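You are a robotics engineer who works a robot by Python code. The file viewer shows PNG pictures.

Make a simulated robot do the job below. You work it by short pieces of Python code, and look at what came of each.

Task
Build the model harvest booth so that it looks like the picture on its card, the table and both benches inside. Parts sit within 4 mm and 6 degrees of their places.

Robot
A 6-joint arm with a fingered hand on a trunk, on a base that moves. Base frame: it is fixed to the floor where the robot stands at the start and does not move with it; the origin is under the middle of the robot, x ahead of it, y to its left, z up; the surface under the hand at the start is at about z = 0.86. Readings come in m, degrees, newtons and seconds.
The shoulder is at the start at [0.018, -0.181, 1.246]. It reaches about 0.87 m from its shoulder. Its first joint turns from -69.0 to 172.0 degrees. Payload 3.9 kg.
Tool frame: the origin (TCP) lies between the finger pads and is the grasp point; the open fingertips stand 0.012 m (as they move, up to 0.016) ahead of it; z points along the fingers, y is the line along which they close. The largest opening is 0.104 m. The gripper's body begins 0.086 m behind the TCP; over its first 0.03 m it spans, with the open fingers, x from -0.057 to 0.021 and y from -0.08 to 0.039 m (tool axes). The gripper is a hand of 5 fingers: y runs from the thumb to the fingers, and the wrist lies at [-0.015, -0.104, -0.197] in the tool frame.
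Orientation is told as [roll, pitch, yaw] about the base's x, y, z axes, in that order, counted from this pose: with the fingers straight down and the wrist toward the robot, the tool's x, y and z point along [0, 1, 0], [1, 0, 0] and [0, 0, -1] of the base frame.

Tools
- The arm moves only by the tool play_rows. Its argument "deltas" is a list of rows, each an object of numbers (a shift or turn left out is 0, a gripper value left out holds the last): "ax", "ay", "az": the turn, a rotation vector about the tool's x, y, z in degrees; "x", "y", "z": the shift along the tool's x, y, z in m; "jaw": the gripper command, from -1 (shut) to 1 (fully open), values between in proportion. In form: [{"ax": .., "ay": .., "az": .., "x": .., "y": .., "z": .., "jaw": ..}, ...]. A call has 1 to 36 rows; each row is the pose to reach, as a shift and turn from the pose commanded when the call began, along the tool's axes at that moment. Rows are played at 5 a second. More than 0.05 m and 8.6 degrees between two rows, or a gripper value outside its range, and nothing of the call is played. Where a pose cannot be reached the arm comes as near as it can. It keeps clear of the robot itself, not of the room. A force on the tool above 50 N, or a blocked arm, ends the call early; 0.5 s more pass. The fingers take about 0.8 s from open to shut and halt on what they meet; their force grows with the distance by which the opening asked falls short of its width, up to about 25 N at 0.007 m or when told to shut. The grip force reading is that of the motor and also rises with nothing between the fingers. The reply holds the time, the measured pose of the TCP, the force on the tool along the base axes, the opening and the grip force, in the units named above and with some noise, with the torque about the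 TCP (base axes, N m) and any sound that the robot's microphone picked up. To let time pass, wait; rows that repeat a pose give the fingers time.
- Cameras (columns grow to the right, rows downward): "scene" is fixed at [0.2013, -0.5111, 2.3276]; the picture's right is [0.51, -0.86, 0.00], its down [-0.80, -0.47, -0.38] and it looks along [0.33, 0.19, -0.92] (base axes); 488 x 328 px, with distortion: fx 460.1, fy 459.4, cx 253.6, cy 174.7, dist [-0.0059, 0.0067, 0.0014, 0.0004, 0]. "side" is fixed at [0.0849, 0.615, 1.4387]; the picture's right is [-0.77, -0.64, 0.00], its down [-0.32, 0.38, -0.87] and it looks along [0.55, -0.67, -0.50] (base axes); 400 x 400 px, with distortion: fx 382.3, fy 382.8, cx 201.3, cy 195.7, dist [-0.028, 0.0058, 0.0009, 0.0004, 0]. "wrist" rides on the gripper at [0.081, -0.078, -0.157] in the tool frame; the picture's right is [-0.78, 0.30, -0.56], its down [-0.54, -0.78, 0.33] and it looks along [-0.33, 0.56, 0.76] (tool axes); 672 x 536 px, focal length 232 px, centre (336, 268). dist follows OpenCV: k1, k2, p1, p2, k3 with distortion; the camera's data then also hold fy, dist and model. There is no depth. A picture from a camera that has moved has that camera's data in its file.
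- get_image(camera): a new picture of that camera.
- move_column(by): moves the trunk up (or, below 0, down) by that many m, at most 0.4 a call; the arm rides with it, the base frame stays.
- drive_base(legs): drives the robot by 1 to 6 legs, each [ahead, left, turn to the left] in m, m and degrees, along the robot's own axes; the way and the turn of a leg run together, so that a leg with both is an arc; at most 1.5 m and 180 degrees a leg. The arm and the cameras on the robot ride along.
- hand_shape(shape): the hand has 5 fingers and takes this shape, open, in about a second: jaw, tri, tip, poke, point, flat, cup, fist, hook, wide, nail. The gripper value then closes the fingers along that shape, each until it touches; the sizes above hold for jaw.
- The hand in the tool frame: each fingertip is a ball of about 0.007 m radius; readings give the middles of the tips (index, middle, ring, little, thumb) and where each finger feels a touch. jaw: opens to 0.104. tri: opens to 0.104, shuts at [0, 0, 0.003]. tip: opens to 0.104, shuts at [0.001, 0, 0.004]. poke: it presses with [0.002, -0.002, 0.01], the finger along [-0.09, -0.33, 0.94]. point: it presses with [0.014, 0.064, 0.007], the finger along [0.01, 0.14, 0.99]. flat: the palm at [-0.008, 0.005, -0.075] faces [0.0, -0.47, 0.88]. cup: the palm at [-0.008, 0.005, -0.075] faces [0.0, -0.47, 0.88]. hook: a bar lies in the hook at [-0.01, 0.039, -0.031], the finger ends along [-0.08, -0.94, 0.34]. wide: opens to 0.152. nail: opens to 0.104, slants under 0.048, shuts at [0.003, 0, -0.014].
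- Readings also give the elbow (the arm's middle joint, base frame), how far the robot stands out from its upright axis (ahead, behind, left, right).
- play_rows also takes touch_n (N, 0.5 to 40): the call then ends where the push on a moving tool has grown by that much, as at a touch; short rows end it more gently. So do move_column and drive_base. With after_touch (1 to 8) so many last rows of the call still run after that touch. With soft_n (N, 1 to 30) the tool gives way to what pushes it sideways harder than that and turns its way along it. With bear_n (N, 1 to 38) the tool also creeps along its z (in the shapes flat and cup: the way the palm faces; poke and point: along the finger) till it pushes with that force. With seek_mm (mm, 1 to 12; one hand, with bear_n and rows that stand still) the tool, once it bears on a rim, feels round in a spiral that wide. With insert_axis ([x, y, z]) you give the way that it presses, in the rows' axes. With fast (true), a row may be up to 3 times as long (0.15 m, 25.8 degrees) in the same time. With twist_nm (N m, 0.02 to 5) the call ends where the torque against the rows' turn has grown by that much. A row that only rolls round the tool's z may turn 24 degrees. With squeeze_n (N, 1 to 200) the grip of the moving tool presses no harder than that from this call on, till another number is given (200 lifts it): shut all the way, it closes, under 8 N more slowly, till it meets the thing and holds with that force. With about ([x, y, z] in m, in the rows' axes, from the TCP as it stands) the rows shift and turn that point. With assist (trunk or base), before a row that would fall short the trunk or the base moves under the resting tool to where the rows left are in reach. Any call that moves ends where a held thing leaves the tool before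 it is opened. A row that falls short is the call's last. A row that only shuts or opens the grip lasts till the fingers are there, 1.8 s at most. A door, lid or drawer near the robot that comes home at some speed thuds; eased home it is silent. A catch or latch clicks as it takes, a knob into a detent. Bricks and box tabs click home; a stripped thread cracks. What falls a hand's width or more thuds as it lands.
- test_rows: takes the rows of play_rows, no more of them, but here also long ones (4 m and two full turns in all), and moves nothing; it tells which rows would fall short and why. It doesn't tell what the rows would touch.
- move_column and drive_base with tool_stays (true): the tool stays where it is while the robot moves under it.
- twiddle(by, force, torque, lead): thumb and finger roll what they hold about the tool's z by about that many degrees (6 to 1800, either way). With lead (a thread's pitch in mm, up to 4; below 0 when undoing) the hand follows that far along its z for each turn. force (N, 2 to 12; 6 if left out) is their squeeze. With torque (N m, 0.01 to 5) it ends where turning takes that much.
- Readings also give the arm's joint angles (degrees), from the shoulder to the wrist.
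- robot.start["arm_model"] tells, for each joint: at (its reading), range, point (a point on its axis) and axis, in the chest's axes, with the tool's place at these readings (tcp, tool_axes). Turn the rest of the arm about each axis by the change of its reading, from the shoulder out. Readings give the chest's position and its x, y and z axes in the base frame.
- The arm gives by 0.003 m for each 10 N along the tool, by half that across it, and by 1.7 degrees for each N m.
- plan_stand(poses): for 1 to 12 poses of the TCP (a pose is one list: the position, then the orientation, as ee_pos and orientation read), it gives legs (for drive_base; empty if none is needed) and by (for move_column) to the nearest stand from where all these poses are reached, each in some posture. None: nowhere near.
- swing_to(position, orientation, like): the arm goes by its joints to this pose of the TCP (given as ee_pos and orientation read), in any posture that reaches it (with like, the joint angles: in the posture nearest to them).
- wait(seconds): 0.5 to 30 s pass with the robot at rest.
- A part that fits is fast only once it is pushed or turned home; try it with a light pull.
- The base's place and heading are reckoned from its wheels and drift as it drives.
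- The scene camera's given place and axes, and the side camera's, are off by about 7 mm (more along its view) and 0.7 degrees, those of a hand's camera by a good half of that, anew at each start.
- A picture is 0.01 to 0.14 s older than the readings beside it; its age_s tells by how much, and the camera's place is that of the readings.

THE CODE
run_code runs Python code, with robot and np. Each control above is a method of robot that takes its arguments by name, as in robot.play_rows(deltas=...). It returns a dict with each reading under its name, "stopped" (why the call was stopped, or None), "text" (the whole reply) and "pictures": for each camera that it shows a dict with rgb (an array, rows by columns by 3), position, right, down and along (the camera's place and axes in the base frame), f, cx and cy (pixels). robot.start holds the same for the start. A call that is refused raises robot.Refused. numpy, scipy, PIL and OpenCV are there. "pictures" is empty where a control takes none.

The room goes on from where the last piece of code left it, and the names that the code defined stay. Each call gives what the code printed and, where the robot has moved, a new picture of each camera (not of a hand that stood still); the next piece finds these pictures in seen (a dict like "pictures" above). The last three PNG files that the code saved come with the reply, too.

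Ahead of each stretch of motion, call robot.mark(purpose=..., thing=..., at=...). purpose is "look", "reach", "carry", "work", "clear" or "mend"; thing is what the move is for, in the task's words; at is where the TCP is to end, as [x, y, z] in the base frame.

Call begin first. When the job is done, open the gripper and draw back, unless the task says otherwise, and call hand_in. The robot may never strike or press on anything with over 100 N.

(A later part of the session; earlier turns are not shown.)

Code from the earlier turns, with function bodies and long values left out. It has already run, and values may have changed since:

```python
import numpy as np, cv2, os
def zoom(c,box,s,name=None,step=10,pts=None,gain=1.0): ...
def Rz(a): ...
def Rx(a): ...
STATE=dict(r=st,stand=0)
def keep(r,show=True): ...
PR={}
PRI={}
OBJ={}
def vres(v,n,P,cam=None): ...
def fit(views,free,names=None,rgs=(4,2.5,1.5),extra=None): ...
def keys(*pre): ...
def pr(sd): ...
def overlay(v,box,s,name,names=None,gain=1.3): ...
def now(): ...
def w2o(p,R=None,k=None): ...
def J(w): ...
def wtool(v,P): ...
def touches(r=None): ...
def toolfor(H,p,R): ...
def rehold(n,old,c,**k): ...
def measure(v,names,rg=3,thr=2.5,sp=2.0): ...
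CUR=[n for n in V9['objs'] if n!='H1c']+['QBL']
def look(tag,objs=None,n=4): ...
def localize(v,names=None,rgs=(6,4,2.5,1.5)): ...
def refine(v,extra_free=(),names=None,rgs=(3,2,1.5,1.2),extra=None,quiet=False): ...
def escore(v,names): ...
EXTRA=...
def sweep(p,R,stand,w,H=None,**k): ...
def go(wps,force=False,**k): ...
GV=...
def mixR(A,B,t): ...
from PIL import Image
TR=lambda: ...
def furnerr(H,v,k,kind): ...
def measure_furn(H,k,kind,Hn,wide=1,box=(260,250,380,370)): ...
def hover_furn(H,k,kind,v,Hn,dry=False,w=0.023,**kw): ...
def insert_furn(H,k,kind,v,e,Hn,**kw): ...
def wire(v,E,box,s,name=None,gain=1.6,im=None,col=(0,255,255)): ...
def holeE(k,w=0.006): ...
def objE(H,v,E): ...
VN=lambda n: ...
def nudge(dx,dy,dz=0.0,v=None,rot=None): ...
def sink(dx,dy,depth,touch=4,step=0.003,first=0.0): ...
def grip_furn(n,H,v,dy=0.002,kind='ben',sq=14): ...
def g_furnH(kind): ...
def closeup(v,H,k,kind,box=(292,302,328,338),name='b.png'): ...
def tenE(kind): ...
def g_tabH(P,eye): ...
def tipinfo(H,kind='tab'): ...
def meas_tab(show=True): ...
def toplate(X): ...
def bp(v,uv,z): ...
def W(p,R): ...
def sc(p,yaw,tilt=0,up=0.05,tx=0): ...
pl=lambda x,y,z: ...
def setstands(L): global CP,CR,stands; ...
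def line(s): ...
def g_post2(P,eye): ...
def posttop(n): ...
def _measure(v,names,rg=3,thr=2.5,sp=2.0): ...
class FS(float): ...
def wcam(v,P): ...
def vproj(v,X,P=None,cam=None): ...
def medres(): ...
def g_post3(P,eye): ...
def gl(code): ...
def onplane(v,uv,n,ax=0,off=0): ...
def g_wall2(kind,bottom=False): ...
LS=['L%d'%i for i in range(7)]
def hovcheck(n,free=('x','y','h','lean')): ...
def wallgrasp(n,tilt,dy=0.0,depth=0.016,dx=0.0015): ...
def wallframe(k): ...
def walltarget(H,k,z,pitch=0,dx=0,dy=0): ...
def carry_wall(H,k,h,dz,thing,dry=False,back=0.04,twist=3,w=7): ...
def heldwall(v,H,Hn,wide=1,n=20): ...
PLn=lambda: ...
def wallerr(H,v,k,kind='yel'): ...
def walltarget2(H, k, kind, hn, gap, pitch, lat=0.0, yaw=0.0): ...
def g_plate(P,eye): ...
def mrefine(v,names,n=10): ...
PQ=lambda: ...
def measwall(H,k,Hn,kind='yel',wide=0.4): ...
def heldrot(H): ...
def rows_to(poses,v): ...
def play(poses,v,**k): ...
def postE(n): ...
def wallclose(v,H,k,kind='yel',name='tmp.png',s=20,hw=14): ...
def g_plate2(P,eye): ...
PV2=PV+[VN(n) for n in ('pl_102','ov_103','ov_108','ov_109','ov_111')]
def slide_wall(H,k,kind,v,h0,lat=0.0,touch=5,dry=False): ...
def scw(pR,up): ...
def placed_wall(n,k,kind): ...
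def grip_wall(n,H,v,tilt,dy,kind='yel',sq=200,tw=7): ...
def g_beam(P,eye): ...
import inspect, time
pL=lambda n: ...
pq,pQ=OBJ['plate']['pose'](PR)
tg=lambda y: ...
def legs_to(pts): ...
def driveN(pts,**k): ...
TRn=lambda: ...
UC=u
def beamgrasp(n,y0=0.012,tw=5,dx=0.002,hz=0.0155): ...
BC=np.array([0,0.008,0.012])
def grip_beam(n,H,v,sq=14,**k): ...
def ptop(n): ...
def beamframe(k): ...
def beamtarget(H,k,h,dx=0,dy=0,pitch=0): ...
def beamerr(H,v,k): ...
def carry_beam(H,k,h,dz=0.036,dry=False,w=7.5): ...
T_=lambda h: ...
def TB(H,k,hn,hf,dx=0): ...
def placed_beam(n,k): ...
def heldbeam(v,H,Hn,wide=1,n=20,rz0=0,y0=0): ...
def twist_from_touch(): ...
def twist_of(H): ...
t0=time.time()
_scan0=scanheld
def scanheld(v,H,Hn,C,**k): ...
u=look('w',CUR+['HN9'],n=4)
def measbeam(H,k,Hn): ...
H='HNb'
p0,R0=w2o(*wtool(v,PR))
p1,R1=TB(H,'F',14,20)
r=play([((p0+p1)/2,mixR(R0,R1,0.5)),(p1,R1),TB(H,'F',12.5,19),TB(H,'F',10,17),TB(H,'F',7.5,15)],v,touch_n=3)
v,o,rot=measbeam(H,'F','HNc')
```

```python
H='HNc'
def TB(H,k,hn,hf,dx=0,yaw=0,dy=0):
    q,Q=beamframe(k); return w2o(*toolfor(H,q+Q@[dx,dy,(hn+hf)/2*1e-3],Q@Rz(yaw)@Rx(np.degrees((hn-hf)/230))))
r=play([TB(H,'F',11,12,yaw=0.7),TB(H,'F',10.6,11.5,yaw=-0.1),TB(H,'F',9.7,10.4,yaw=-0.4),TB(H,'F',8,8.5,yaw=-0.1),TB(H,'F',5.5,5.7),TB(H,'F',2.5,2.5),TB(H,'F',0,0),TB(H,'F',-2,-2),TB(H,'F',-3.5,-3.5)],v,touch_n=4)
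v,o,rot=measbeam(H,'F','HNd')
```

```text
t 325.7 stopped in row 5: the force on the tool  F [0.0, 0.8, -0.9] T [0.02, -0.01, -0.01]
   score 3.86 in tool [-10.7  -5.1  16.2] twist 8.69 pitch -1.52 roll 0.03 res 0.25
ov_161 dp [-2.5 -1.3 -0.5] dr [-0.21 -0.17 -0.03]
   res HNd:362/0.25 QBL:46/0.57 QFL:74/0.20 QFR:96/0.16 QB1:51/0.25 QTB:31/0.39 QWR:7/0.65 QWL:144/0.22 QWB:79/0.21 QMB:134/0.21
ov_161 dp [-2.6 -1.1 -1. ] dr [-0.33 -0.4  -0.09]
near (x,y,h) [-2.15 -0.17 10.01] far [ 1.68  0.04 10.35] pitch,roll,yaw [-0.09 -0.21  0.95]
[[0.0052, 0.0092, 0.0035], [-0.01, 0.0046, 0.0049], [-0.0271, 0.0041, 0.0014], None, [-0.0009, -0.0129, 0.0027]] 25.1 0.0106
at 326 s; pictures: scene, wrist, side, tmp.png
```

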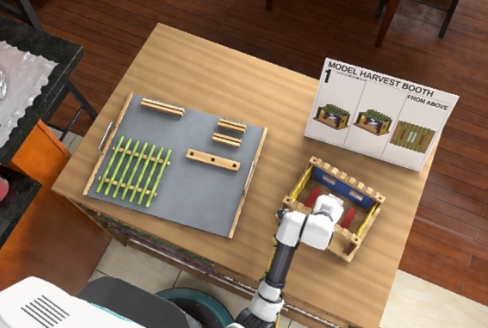

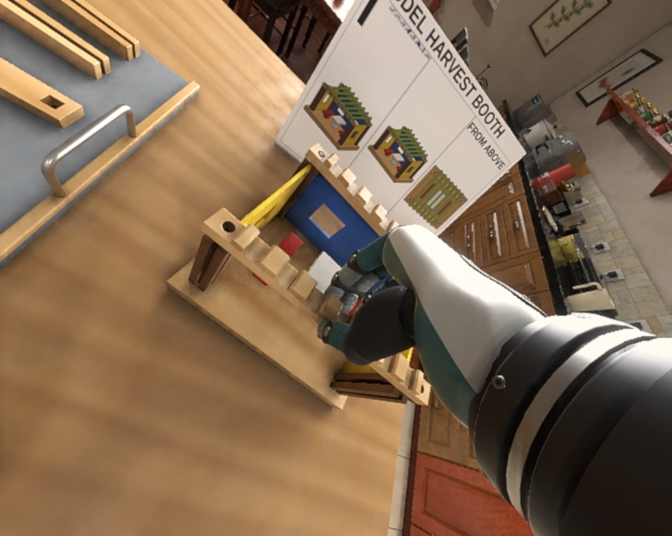

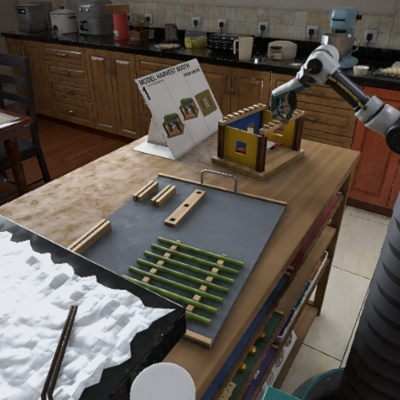

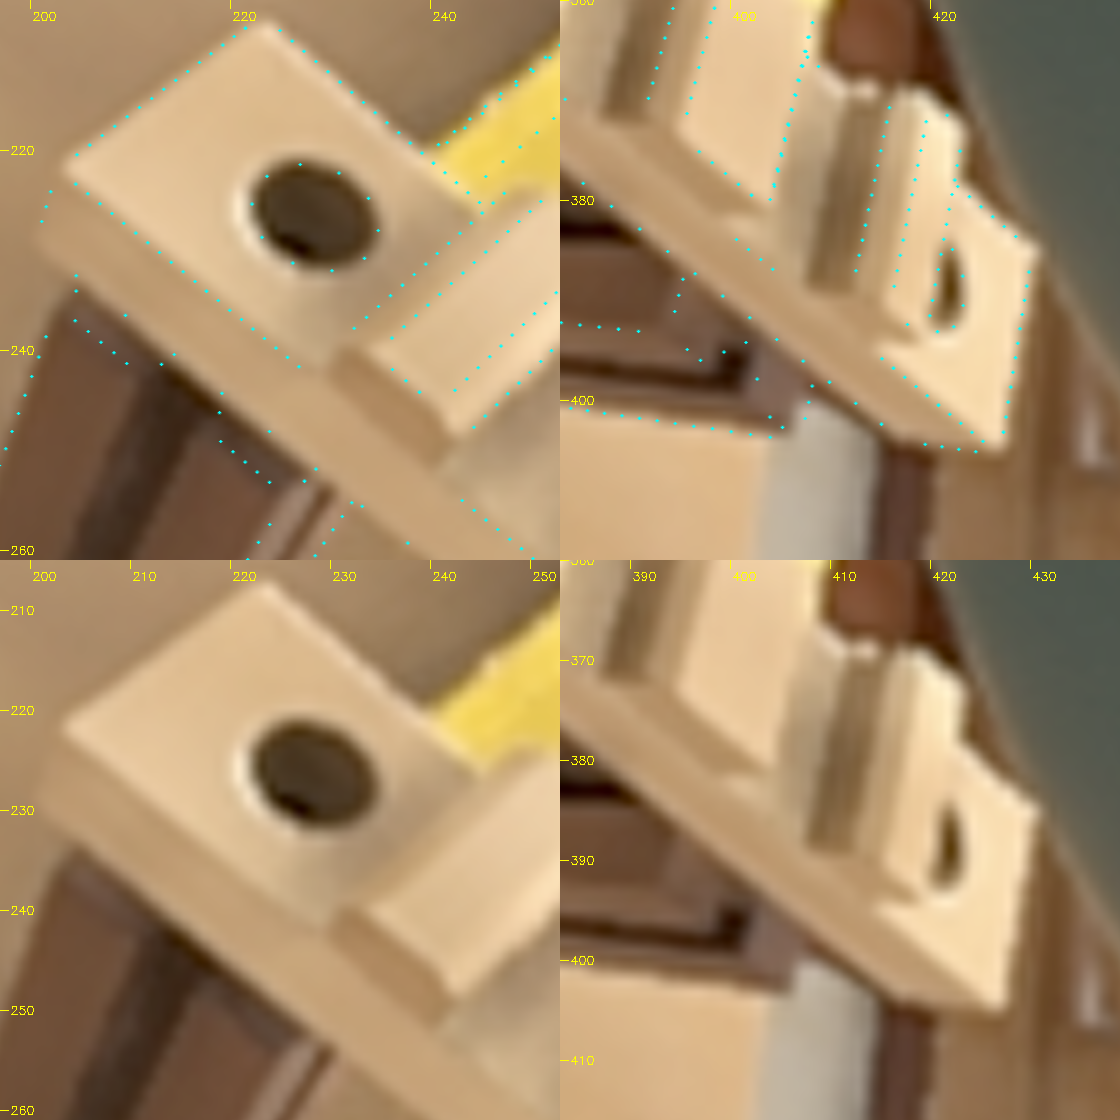

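```python
H='HNd'
r=play([TB(H,'F',10.4,10.7,yaw=0.0),TB(H,'F',10.3,10.5,yaw=-0.6),TB(H,'F',9.7,9.8,yaw=-0.6),TB(H,'F',8,8,yaw=-0.4),TB(H,'F',5.5,5.5,yaw=-0.1),TB(H,'F',2.5,2.5),TB(H,'F',0,0),TB(H,'F',-2,-2),TB(H,'F',-3.5,-3.5)],v,touch_n=4)
v,o,rot=measbeam(H,'F','HNe')
```

```text
t 328.5 stopped in row 9: the force on the tool  F [0.6, -0.2, 0.2] T [0.0, 0.02, 0.05]
   score 3.80 in tool [-10.7  -5.   16.1] twist 9.16 pitch -1.02 roll -0.45 res 0.23
ov_162 dp [-0.6  0.7 -1. ] dr [-0.5   0.06 -0.21]
   res HNe:345/0.23 QBL:48/0.70 QFL:75/0.45 QFR:94/0.17 QB1:49/0.52 QTB:26/0.22 QWR:11/0.17 QWL:157/0.21 QWB:77/0.22 QMB:150/0.27
ov_162 dp [-1.   0.6 -1. ] dr [-0.54 -0.05 -0.11]
near (x,y,h) [ 0.94 -0.51 -1.92] far [-0.32 -0.32  0.43] pitch,roll,yaw [-0.6  -0.35 -0.31]
[[0.007, 0.0084, 0.0036], [-0.0108, 0.006, 0.0046], [-0.0272, 0.004, 0.0003], None, [-0.0003, -0.0134, 0.0024]] 24.9 0.0103
at 328 s; pictures: scene, wrist, side, tmp.png
```

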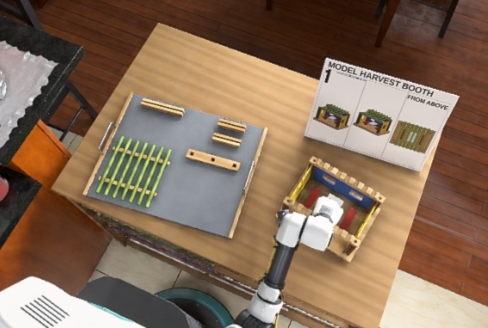

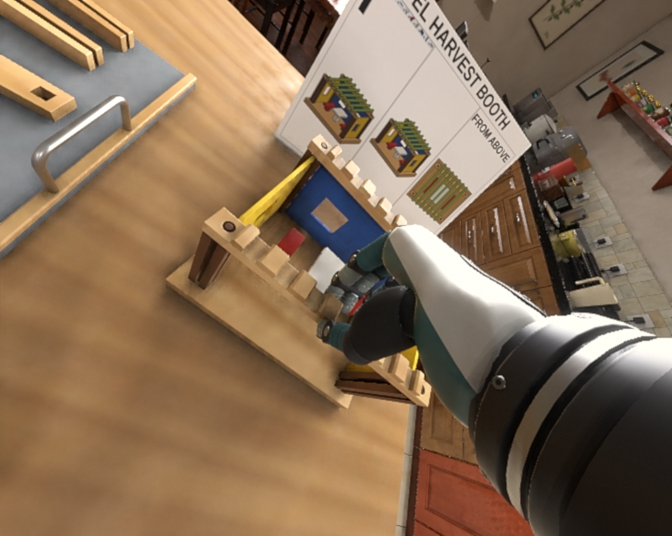

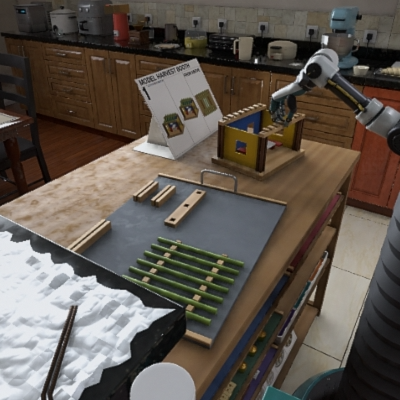

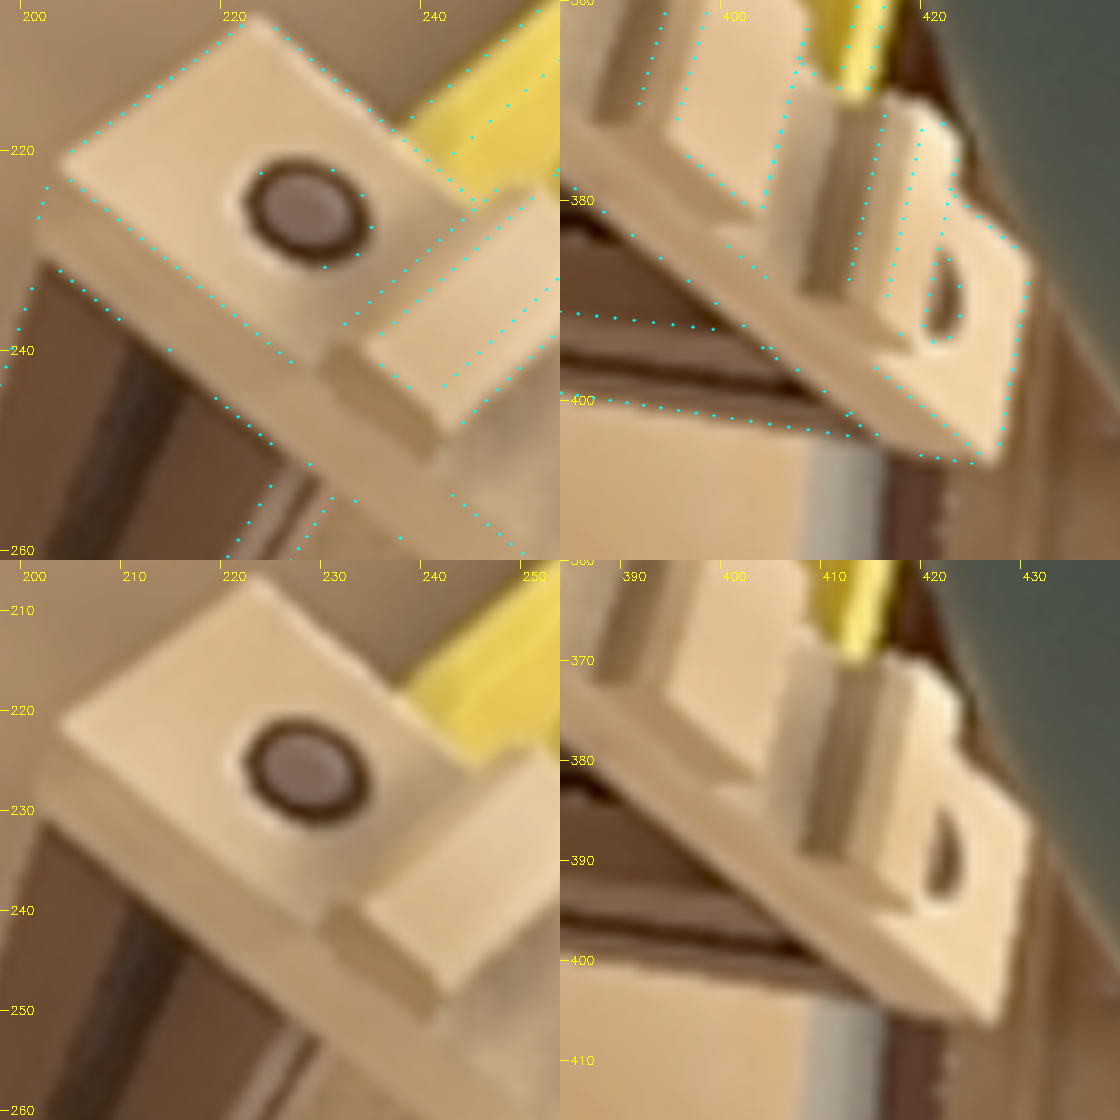

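```python
p0,R0=now(); print(p0)
placed_beam('QMF','F')
tgt=p0+[0,0,0.062]
robot.mark(purpose='clear',thing='second notched beam',at=tgt.tolist())
r=go([(p0+[0,0,0.022],R0,0.015),(tgt,R0)],pre=[dict(jaw=J(0.04))],sm=1.5)
v=look('rel'); mrefine(v,[n for n in PQ() if n!='QMF'],n=6); refine(v,extra_free=keys('QMF'),names=PQ()); PV2.append(v)
overlay(v,(130,120,480,450),3.2,'a.png',gain=1.3)
HS=list(range(0,120,5))
print(' '*18,''.join(str(abs(h)//10%10) if h%10==0 else ' ' for h in HS))
pL=lambda n:OBJ[n]['pose'](PR)[0]+[0,0,-0.005]
tg=lambda y:pq+pQ@[0,y,0.12+0.0114+0.001]
for y in (-0.3,-0.35,-0.4):
  for b in (0.03,0.06):
    x=0.076-0.12*y-b; setstands([(x,y,h,0) for h in HS]); print('x %.3f y %.2f'%(x,y))
    for k,s in {'L0':sc(pL('L0'),103.7,0,0.1),'L3':sc(pL('L3'),103.7,0,0.1),'L6':sc(pL('L6'),103.7,0,0.1),'p-90':sc(tg(-0.09),87.5,0,0.05),'p0':sc(tg(0),87.5,0,0.05),'p+90':sc(tg(0.09),87.5,0,0.05)}.items():
        print('   %-15s'%k,line(s))
```

```text
[ 0.6432 -0.4766  1.0154]
rows 4 err 0.0001 sv 0.084 margin 21 maxdq 4 elbowz 1.079 W1z 1.216 qend [ 30.  21. 101.  20. -94.   4.]
  t 330.9 stop:  F [-0.1, 0.3, -1.0] w 0.0413 gf 0.1 miss [-0.5 -0.7 -1.2] [ 0.07  0.03 -0.04] []
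rel_163 dp [-0.7  0.1 -0.1] dr [-0.29 -0.    0.  ]
   res QBL:37/0.46 QBR:4/0.64 QFL:48/0.23 QFR:64/0.16 QB1:57/0.30 QB2:49/0.36 QTB:66/0.26 QWR:18/0.34 QWL:153/0.25 QWB:90/0.20 QMB:124/0.25
rel_163 dp [-0.7  0.  -0.1] dr [-0.27  0.01  0.01]
QMF.x 0.30±0.16; QMF.rx -0.35±0.12; QMF.y -0.30±0.12; QMF.ry -0.06±0.25; QMF.z -0.37±0.26; QMF.rz -0.01±0.07
   res QBL:37/0.47 QBR:4/0.64 QFL:48/0.24 QFR:64/0.17 QB1:59/0.31 QB2:49/0.36 QTB:66/0.24 QWR:19/0.39 QWL:153/0.25 QWB:90/0.20 QMB:124/0.24 QMF:298/0.21
                   0 1 2 3 4 5 6 7 8 9 0 1 
x 0.082 y -0.30
   L0              ..........99999873......
   L3              ..........3689999973....
   L6              ..............36788862..
   p-90            ...34542................
   p0              .1445664................
   p+90            .35556764...............
x 0.052 y -0.30
   L0              .........689999862......
   L3              ...........357899862....
   L6              ...............3577762..
   p-90            .....233................
   p0              ...145553...............
   p+90            ...3566652..............
x 0.088 y -0.35
   L0              ..........689999973.....
   L3              ............157899973...
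   L6              .................467763.
   p-90            .2335652................
   p0              .4445765................
   p+90            .46556875...............
x 0.058 y -0.35
   L0              ..........468999973.....
   L3              .............15678863...
   L6              ..................45663.
   p-90            ...24554................
   p0              ..1456653...............
   p+90            ...4677764..............
x 0.094 y -0.40
   L0              ...........368999974....
   L3              ...............3678874..
   L6              ....................4554
   p-90            24335753................
   p0              354457763...............
   p+90            .466667874..............
x 0.064 y -0.40
   L0              ............36788874....
   L3              ................356764..
   L6              .....................344
   p-90            ..255664................
   p0              ..3566765...............
   p+90            ..146788752.............
at 331 s; pictures: scene, wrist, side, a.png
```

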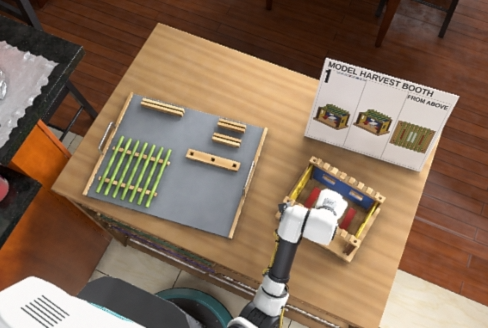

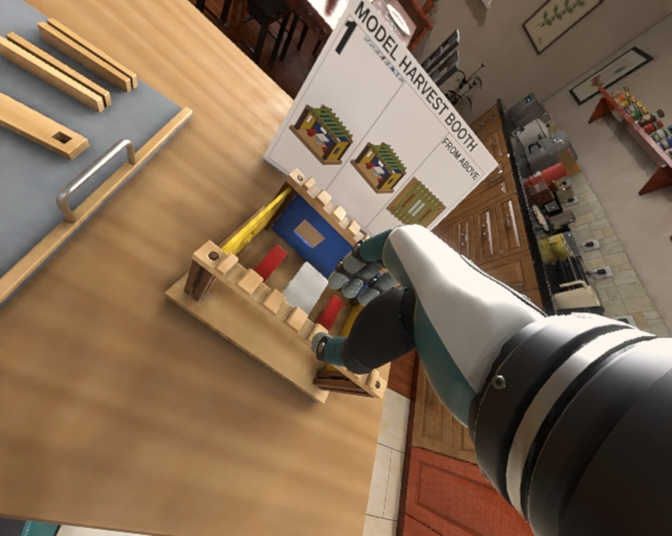

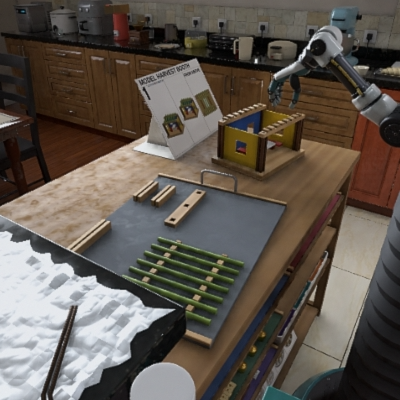

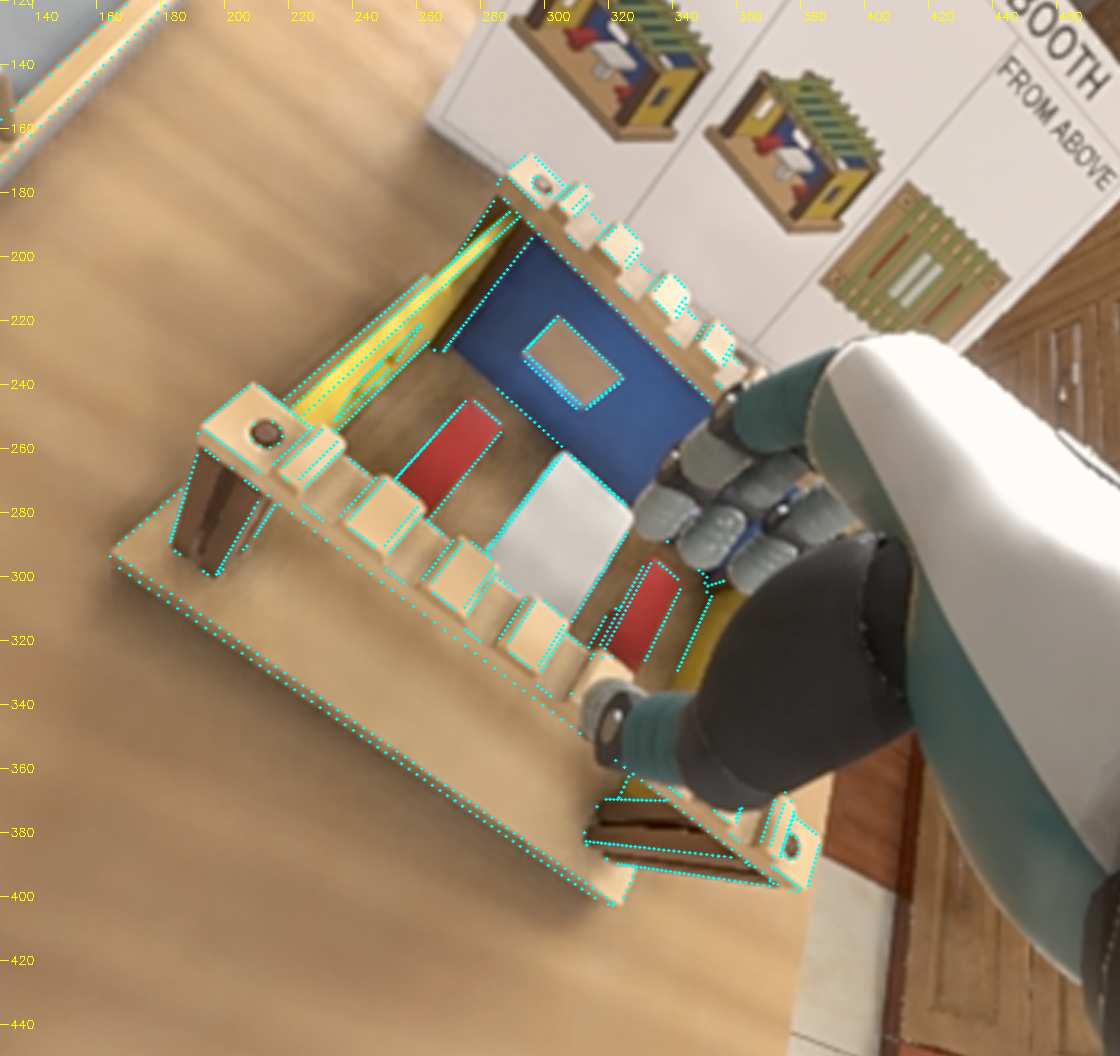

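```python
src=[n for n,f in globals().items() if inspect.isfunction(f) and "['gr']=" in (inspect.getsource(f) if f.__code__.co_filename.startswith('code') else '')]
print(src)
u=VN('low_151'); overlay(u,(90,250,260,420),6.5,'a.png',names=LS,gain=1.3)
u=VN('car_153'); overlay(u,(40,200,310,470),4.1,'b.png',names=LS,gain=1.1)
u=VN('st_127'); overlay(u,(30,230,350,536),3.5,'c.png',names=LS,gain=1.1)
```

```text
['_m2']
at 331 s; pictures: a.png, b.png, c.png
```

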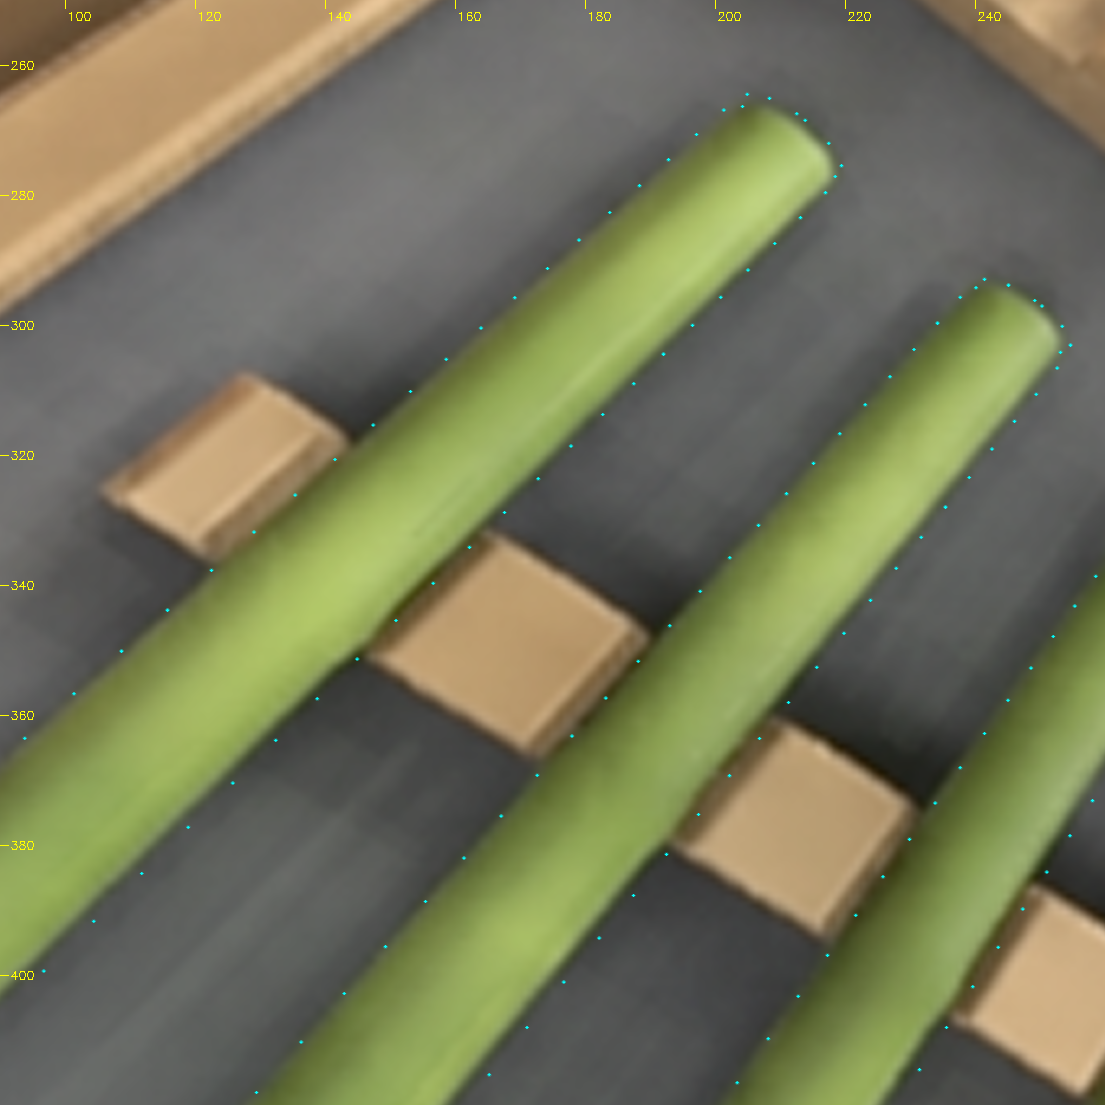

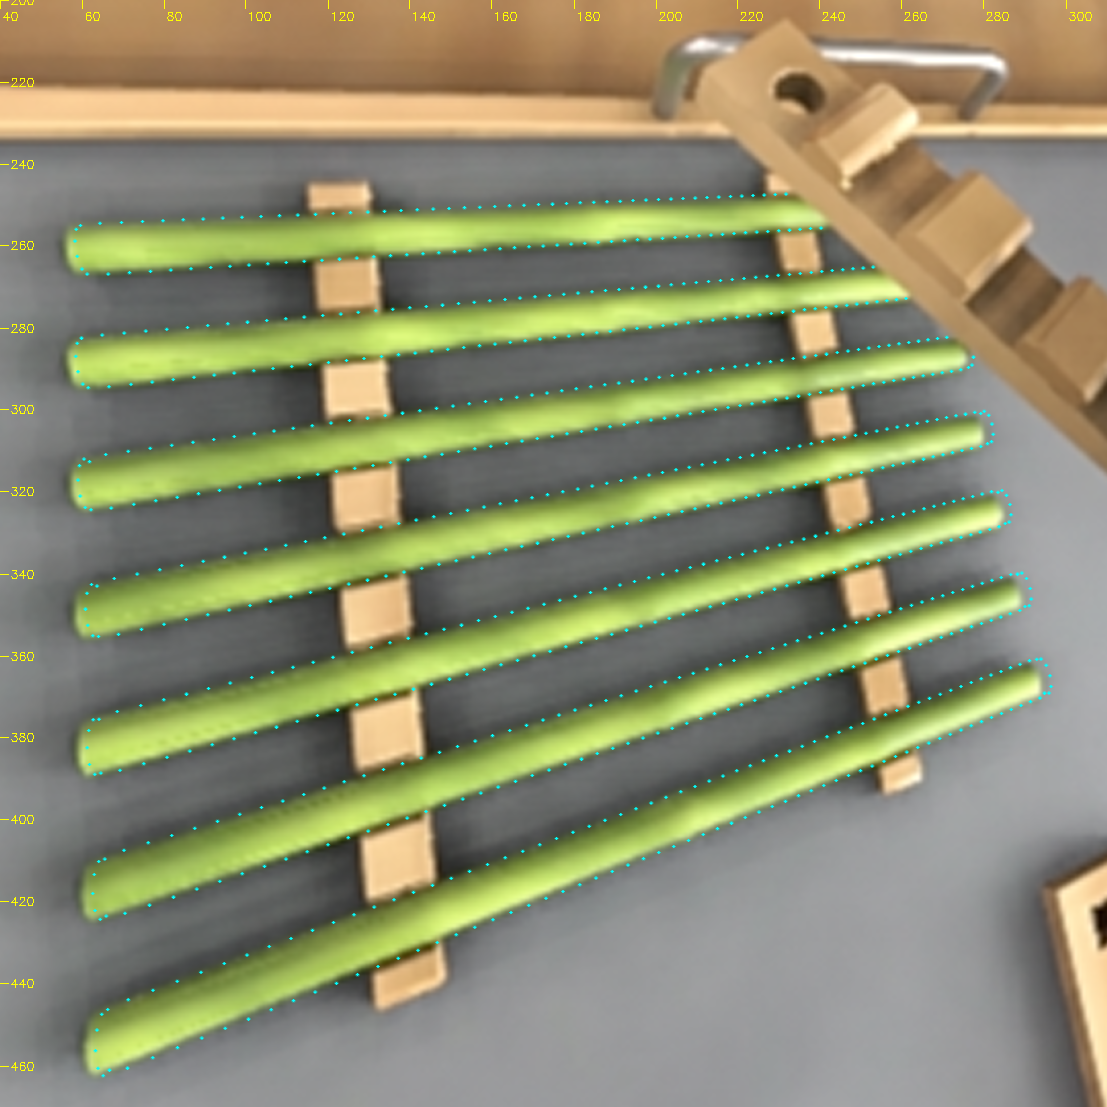

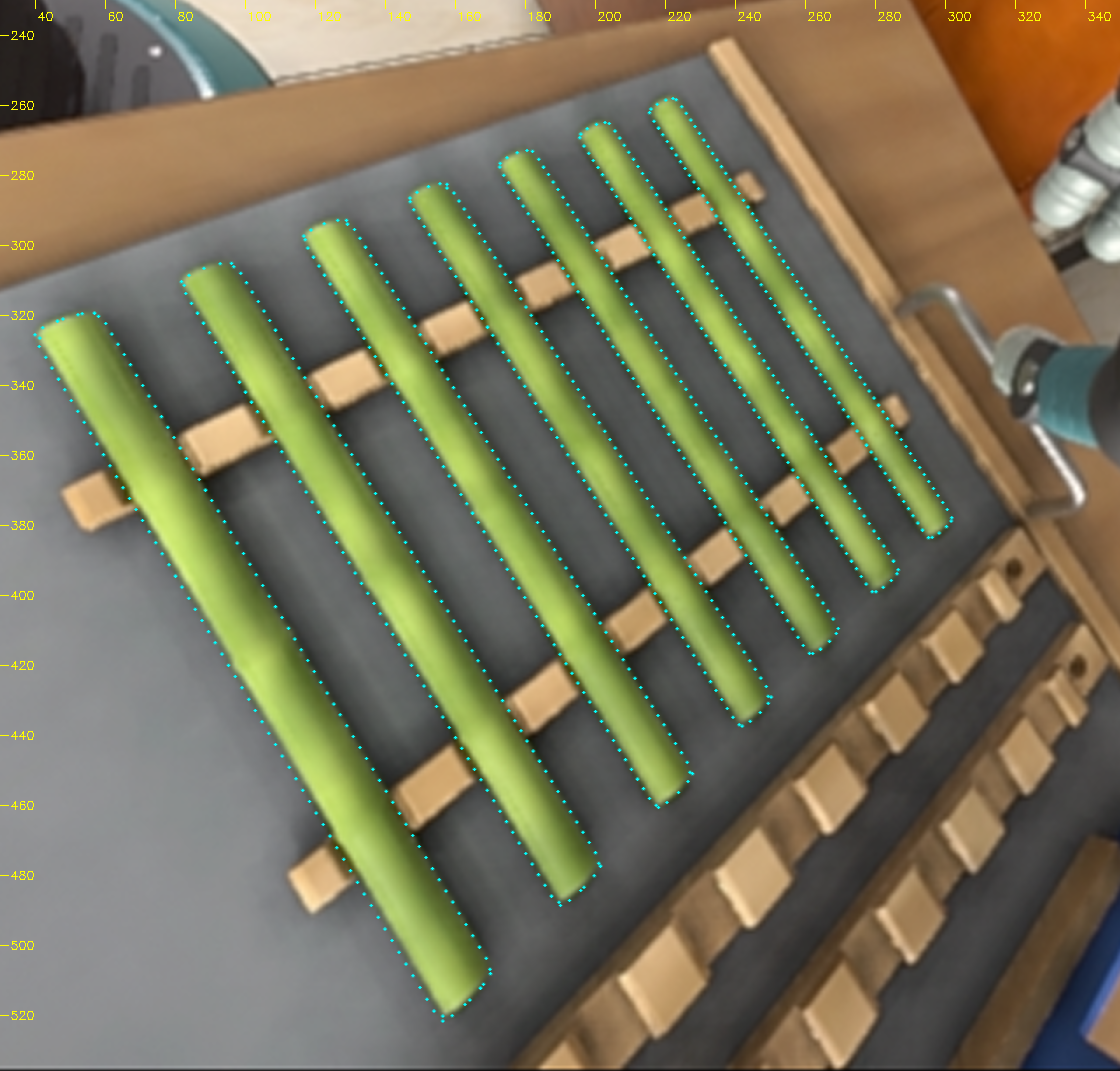

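```python
Vs=[VN(n) for n in ('st_127','hov_128','st_139','hov_140','low_141','st_149','hov_150','low_151','car_153')]
u=VN('car_153'); u['objs']=[m for m in u['objs'] if m[0]!='H']+['HN4']; refine(u,names=TRn(),quiet=True)
print(PRI['z.pole'])
sd=fit(Vs,['pole.d','pole.L','z.pole']+keys(*LS),names=LS,rgs=(2.5,2,1.5)); pr(sd)
Rl=Rz(13.65); c3=OBJ['L3']['pose'](PR)[0]
for n in LS: print(n,((OBJ[n]['pose'](PR)[0]-c3)@Rl*1e3).round(2))
for x in Vs: print(x['name'],[round(float(np.median(vres(x,n,PR))),2) for n in LS if n in x['M'] and len(x['M'][n]['ei'])])
overlay(VN('low_151'),(90,250,260,420),6.5,'a.png',names=LS,gain=1.3)
```

```text
car_153 dp [1.1 1.  1.2] dr [-0.06 -0.12  0.04]
(0.871, 0.003)
pole.d 12.67±0.06; pole.L 221.15±0.31; z.pole 873.86±0.13; L0.x 538.03±0.35; L0.y 71.31±0.13; L0.h 13.59±0.08; L1.x 531.01±0.34; L1.y 100.40±0.13; L1.h 13.52±0.09; L2.x 524.18±0.33; L2.y 129.61±0.13; L2.h 13.56±0.09; L3.x 517.00±0.34; L3.y 158.73±0.14; L3.h 13.59±0.09; L4.x 509.80±0.33; L4.y 187.81±0.13; L4.h 13.63±0.09; L5.x 502.83±0.30; L5.y 217.21±0.13; L5.h 13.58±0.09; L6.x 495.75±0.29; L6.y 246.35±0.14; L6.h 13.68±0.10
L0 [ -0.2  -89.91   0.  ]
L1 [ -0.15 -59.99   0.  ]
L2 [  0.1  -29.99   0.  ]
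L3 [0. 0. 0.]
L4 [-0.14 29.96  0.  ]
L5 [ 0.02 60.17  0.  ]
L6 [ 0.03 90.17  0.  ]
st_127 [0.08, 0.16, 0.06, -0.07, -0.13, -0.09, -0.1]
hov_128 [-0.12, 0.01, -0.09, -0.17, -0.03, -0.14, -0.33]
st_139 [0.03, -0.04, 0.03, 0.03, 0.02, 0.16, 0.09]
hov_140 [-0.09, -0.17, -0.08, 0.07, -0.14, -0.24, 0.02]
low_141 [-0.25, -0.17, -0.07, 0.12, 0.23, 0.12, 0.29]
st_149 [-0.08, -0.11, 0.06, -0.0, 0.16, 0.07, -0.06]
hov_150 [-0.26, -0.21, -0.11, 0.03, -0.01, 0.04, 0.07]
low_151 [-0.15, -0.21, -0.07, 0.03, 0.21, 0.34, 0.33]
car_153 [-0.08, -0.01, -0.07, -0.03, 0.02, -0.15, -0.1]
at 331 s; pictures: a.png
```

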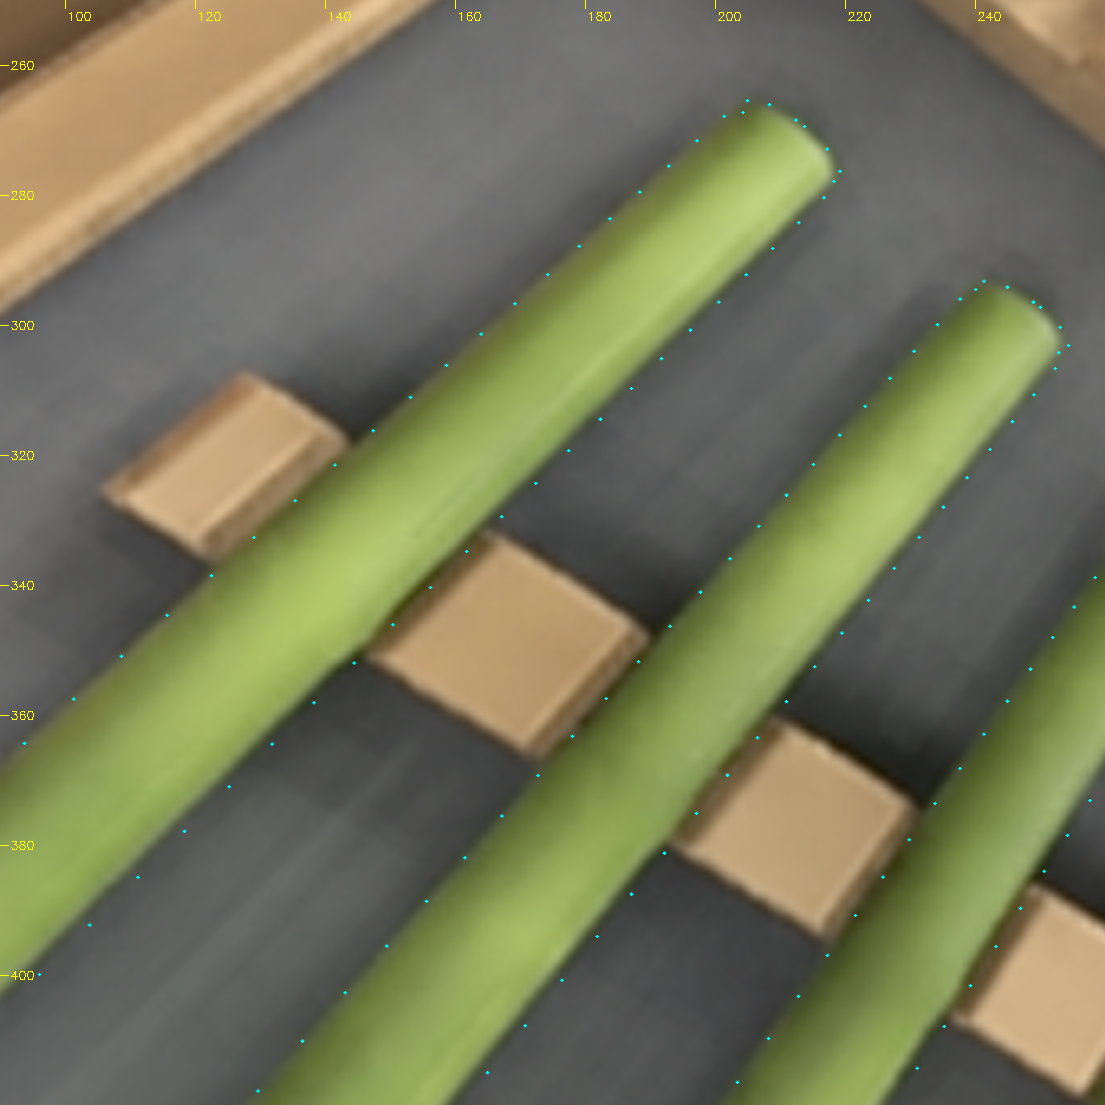

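```python
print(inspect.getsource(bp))
def ray(v,uv):
    a=bp(v,uv,0.868); b=bp(v,uv,0.95); d=b-a; return a,d/np.linalg.norm(d)
def tri(obs):
    A=np.zeros((3,3)); b=np.zeros(3)
    for n,uv in obs:
        a,d=ray(VN(n) if isinstance(n,str) else n,uv); M=np.eye(3)-np.outer(d,d); A+=M; b+=M@a
    return np.linalg.solve(A,b)
c6=OBJ['L6']['pose'](PR)[0].copy(); c6[2]=0.868
for nm,obs in {'near base':[('car_153',(203,228)),('st_127',(288,319))],'far base':[('car_153',(276.5,228)),('st_127',(324,376)),('st_139',(131,237))],'near top':[('car_153',(207,212)),('st_127',(300,312.5))],'far top':[('car_153',(284,216)),('st_127',(338.5,372)),('st_139',(127,217))]}.items():
    print(nm,((tri(obs)-c6)@Rl*1e3).round(1))
E=[(c6+Rl@np.array(a)*1e-3,c6+Rl@np.array(b)*1e-3) for a,b in [((13,40,0),(13,40,55)),((13,40,55),(123,40,55)),((123,40,55),(123,40,0))]]
ims=[wire(VN('car_153'),E,(190,190,310,260),8,gain=1.1),wire(VN('hov_150'),E,(0,190,240,400),4,gain=1.1)]
Image.fromarray(np.vstack(ims)).save('a.png')
for n,uv in (('low_151',(105,325.5)),('low_151',(127,307.5)),('low_151',(146,351)),('low_151',(165,332)),('low_151',(189,347)),('low_151',(171.5,366))):
    print([((bp(VN(n),uv,0.868+z)-c6)@Rl*1e3).round(1) for z in (0.004,0.008)])
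```

```text
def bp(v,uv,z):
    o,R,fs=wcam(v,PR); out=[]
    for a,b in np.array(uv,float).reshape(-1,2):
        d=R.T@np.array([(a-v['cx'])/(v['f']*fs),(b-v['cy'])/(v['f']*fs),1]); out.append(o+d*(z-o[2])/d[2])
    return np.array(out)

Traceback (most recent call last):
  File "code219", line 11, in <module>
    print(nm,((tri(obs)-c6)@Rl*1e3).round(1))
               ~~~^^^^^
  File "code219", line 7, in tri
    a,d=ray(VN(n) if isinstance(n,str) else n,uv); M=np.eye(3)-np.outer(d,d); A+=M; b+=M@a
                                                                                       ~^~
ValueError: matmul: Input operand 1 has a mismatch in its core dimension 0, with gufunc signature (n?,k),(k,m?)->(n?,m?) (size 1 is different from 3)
at 331 s; pictures: none, as the robot has not moved
```

```python
def bp1(v,uv,z):
    X=bp(v,uv,z)[0]
    for i in range(4):
        u0=vproj(v,X[None])[0]; Jm=np.c_[(vproj(v,(X+[1e-4,0,0])[None])[0]-u0),(vproj(v,(X+[0,1e-4,0])[None])[0]-u0)]/1e-4
        X[:2]+=np.linalg.solve(Jm,np.array(uv,float)-u0)
    return X
def ray(v,uv):
    a=bp1(v,uv,0.868); b=bp1(v,uv,0.92); d=b-a; return a,d/np.linalg.norm(d)
for nm,obs in {'near base':[('car_153',(203,228)),('st_127',(288,319))],'far base':[('car_153',(276.5,228)),('st_127',(324,376)),('st_139',(131,237))],'near top':[('car_153',(207,212)),('st_127',(300,312.5))],'far top':[('car_153',(284,216)),('st_127',(338.5,372)),('st_139',(127,217))]}.items():
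    print(nm,((tri(obs)-c6)@Rl*1e3).round(1))
E=[(c6+Rl@np.array(a)*1e-3,c6+Rl@np.array(b)*1e-3) for a,b in [((13,40,0),(13,40,55)),((13,40,55),(123,40,55)),((123,40,55),(123,40,0))]]
ims=[wire(VN('car_153'),E,(190,190,310,260),8,gain=1.1),wire(VN('hov_150'),E,(0,190,240,400),4,gain=1.1)]
Image.fromarray(np.vstack(ims)).save('a.png')
for n,uv in (('low_151',(105,325.5)),('low_151',(127,307.5)),('low_151',(146,351)),('low_151',(165,332)),('low_151',(189,347)),('low_151',(171.5,366))):
    print([((bp1(VN(n),uv,0.868+z)-c6)@Rl*1e3).round(1) for z in (0.004,0.008)])
print(OBJ['tray']['g'](PR,np.array([1.,.5,.3]))[1],OBJ['tray']['pose'](PR),((OBJ['tray']['pose'](PR)[0]-c6)@Rl))
```

```text
near base [25.6 38.7  9.6]
far base [135.6  38.8   7.2]
near top [27.4 43.8 44.1]
far top [134.8  41.9  45.3]
[array([54. , 17.4,  4. ]), array([54. , 16.5,  8. ])]
[array([66.2, 17.4,  4. ]), array([65.9, 16.5,  8. ])]
[array([53.9, -6.4,  4. ]), array([53.9, -6.7,  8. ])]
[array([66.3, -6.3,  4. ]), array([66. , -6.7,  8. ])]
[array([ 66.5, -22.3,   4. ]), array([ 66.2, -22.2,   8. ])]
[array([ 54.2, -22.1,   4. ]), array([ 54.1, -22. ,   8. ])]
[(np.float64(-0.21032973564343957), np.float64(0.21032973564343957), np.float64(-0.26495248173730657), np.float64(0.26495248173730657), -0.003, 0)] (array([0.6269, 0.0512, 0.868 ]), array([[ 0.9719, -0.2352,  0.    ],
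       [ 0.2352,  0.9719,  0.    ],
       [ 0.    ,  0.    ,  1.    ]])) [ 0.0814 -0.2206  0.    ]
at 331 s; pictures: a.png
```

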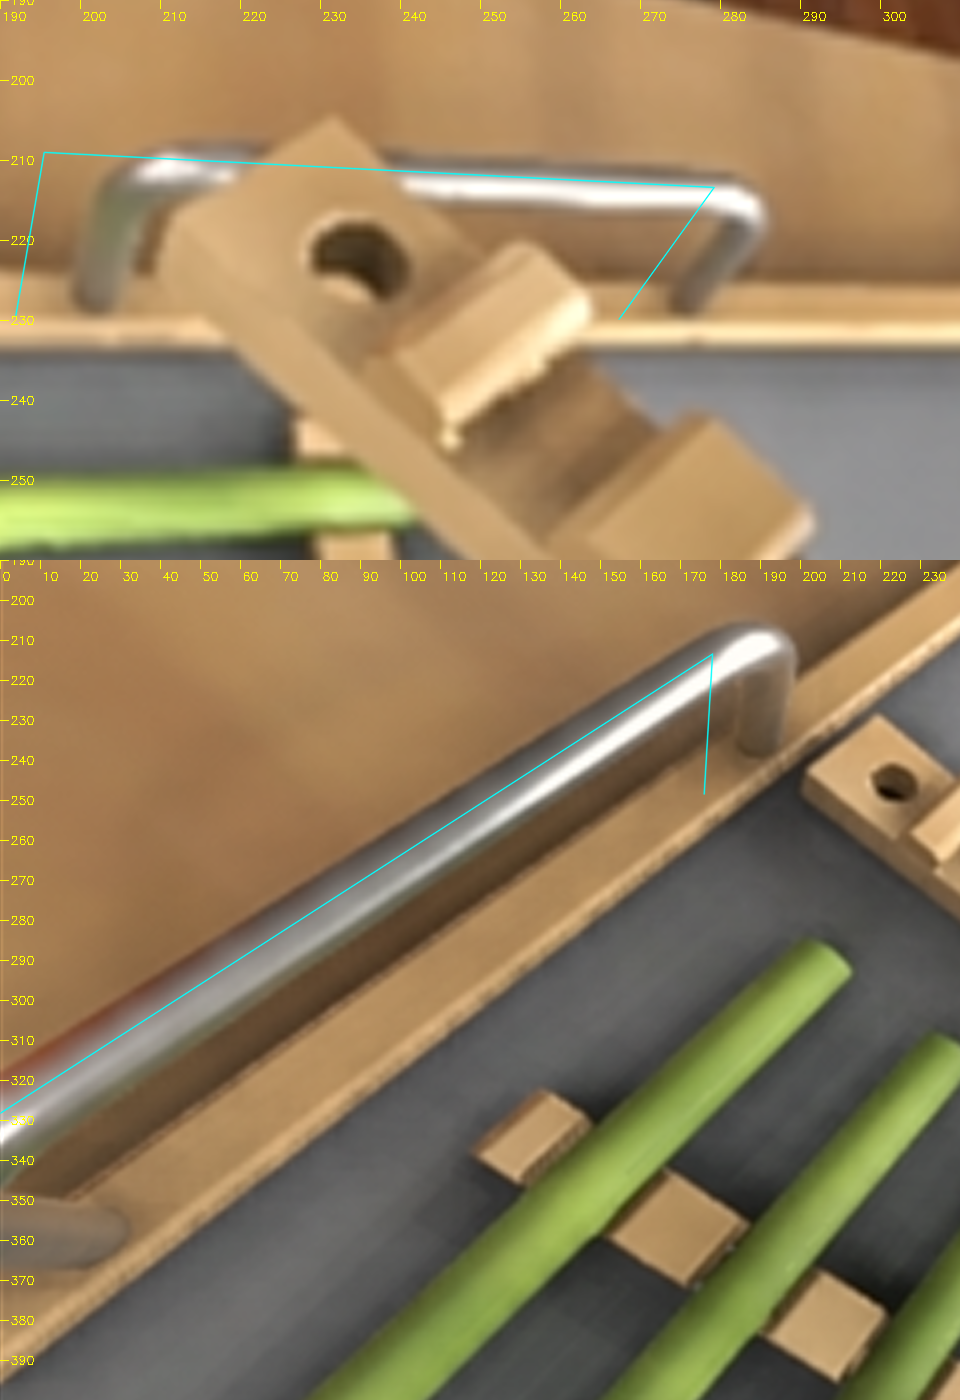

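```python
EXTRA['handleL']=(c6+Rl@[0.081,0.0395,0],Rl,[(-0.059,-0.051,-0.004,0.004,0,0.054),(0.051,0.059,-0.004,0.004,0,0.054),(-0.059,0.059,-0.004,0.004,0.044,0.054)])
EXTRA['rimL']=(c6+Rl@[0.081,0.039,0],Rl,[(-0.21,0.21,-0.006,0.006,0,0.009)])
c3=OBJ['L3']['pose'](PR)[0].copy(); c3[2]=0.868
EXTRA['blocks']=(c3,Rl,[(s*0.06-0.006,s*0.06+0.006,-0.107,0.107,0,0.008) for s in(-1,1)])
print('counter corner',tri([(UC,(332,160)),('car_153',(423,78))]),tri([(UC,(317,175)),('car_153',(405,99))]), bp1(VN('st_127'),(372,98),1.07),bp1(VN('st_127'),(310,208),0.92))
p0,R0=now(); s0=STATE['r']['robot x, y, heading']; s1=(0.084,-0.35,96)
print(s0,legs_to([s1])); sweep(p0,R0,s1,0.104,n=6)
print([l for l in STATE['r']['text'].split('\n') if l.startswith(('stands','elbow'))])
```

```text
counter corner [0.7287 0.4446 1.1235] [0.7254 0.4421 1.0938] [0.1549 0.5538 1.07  ] [0.3248 0.3989 0.92  ]
[0.0646, -0.1971, 6.2] [[-0.11858057945544546, -0.12335726241709677, 89.8]]
   base gap 0.030   clear: hand-QMF 49mm@3, hand-QFL 56mm@4, hand-QWL 67mm@3, hand-QMB 71mm@3, hand-QBL 81mm@3, hand-QWB 94mm@3
['elbow: [0.2845, -0.4742, 1.0932]', 'stands out: [0.609, 0.326, 0.29, 0.403]']
at 331 s; pictures: none, as the robot has not moved
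```

```python
EXTRA['counter']=(np.array([0.,0.405,0.]),np.eye(3),[(0.1,0.735,0,0.5,0,1.125),(0.1,0.7,0.03,0.5,1.125,1.4)])
robot.mark(purpose='reach',thing='first green pole',at=w2o(OBJ['L6']['pose'](PR)[0]+[0,0,0.007]).tolist())
r=keep(robot.hand_shape(shape='tri')); print(np.array(r['fingertips']))
mid=((s0[0]+s1[0])/2+0.004,(s0[1]+s1[1])/2,(s0[2]+s1[2])/2)
r=driveN([mid,s1])
v=look('st'); localize(v,TRn(),rgs=(10,7,4,2.5,1.5)); GV.append(v); overlay(v,(100,100,560,536),2.4,'a.png'); print(np.array(r['fingertips']))
```

```text
stopped: None | clock=331.8 ee_pos=[0.6414, -0.4784, 1.0755] orient=[-1.1, 0.2, 5.7] ft_for=[0.2, -1.0, -1.2] torque=[-0.01, 0.04, 0.02] grippe=0.1032 grasp_=0.1 joint=[30.1, 20.7, 0.0, 101.8, 19.3, -94.4, 3.8] robot=[0.0646, -0.1971, 6.2]
[[ 0.0092  0.0578  0.0032]
 [-0.0091  0.0595  0.0042]
 [-0.0255 -0.0069 -0.0528]
 [-0.0365 -0.0086 -0.0566]
 [-0.0003 -0.0586  0.0023]]
stopped: None | clock=336.3 ee_pos=[0.3588, 0.228, 1.0752] orient=[-1.1, 0.2, 95.8] ft_for=[0.3, 0.1, -0.2] torque=[-0.02, 0.0, 0.02] grippe=0.0983 grasp_=0.1 joint=[30.2, 20.6, 0.0, 101.9, 19.1, -94.5, 3.7] robot=[0.0818, -0.351, 96.5]
st26.x 0.62±1.51; st26.y 9.76±1.19; st26.h 0.72±0.12; v_st_164.z 0.90±0.49
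   res tray:107/0.23
[[ 0.0092  0.0578  0.0032]
 [-0.0091  0.0595  0.0042]
 [-0.0251 -0.0068 -0.0552]
 [-0.0365 -0.0081 -0.0617]
 [-0.0004 -0.0603  0.002 ]]
at 336 s; pictures: scene, wrist, side, a.png
```

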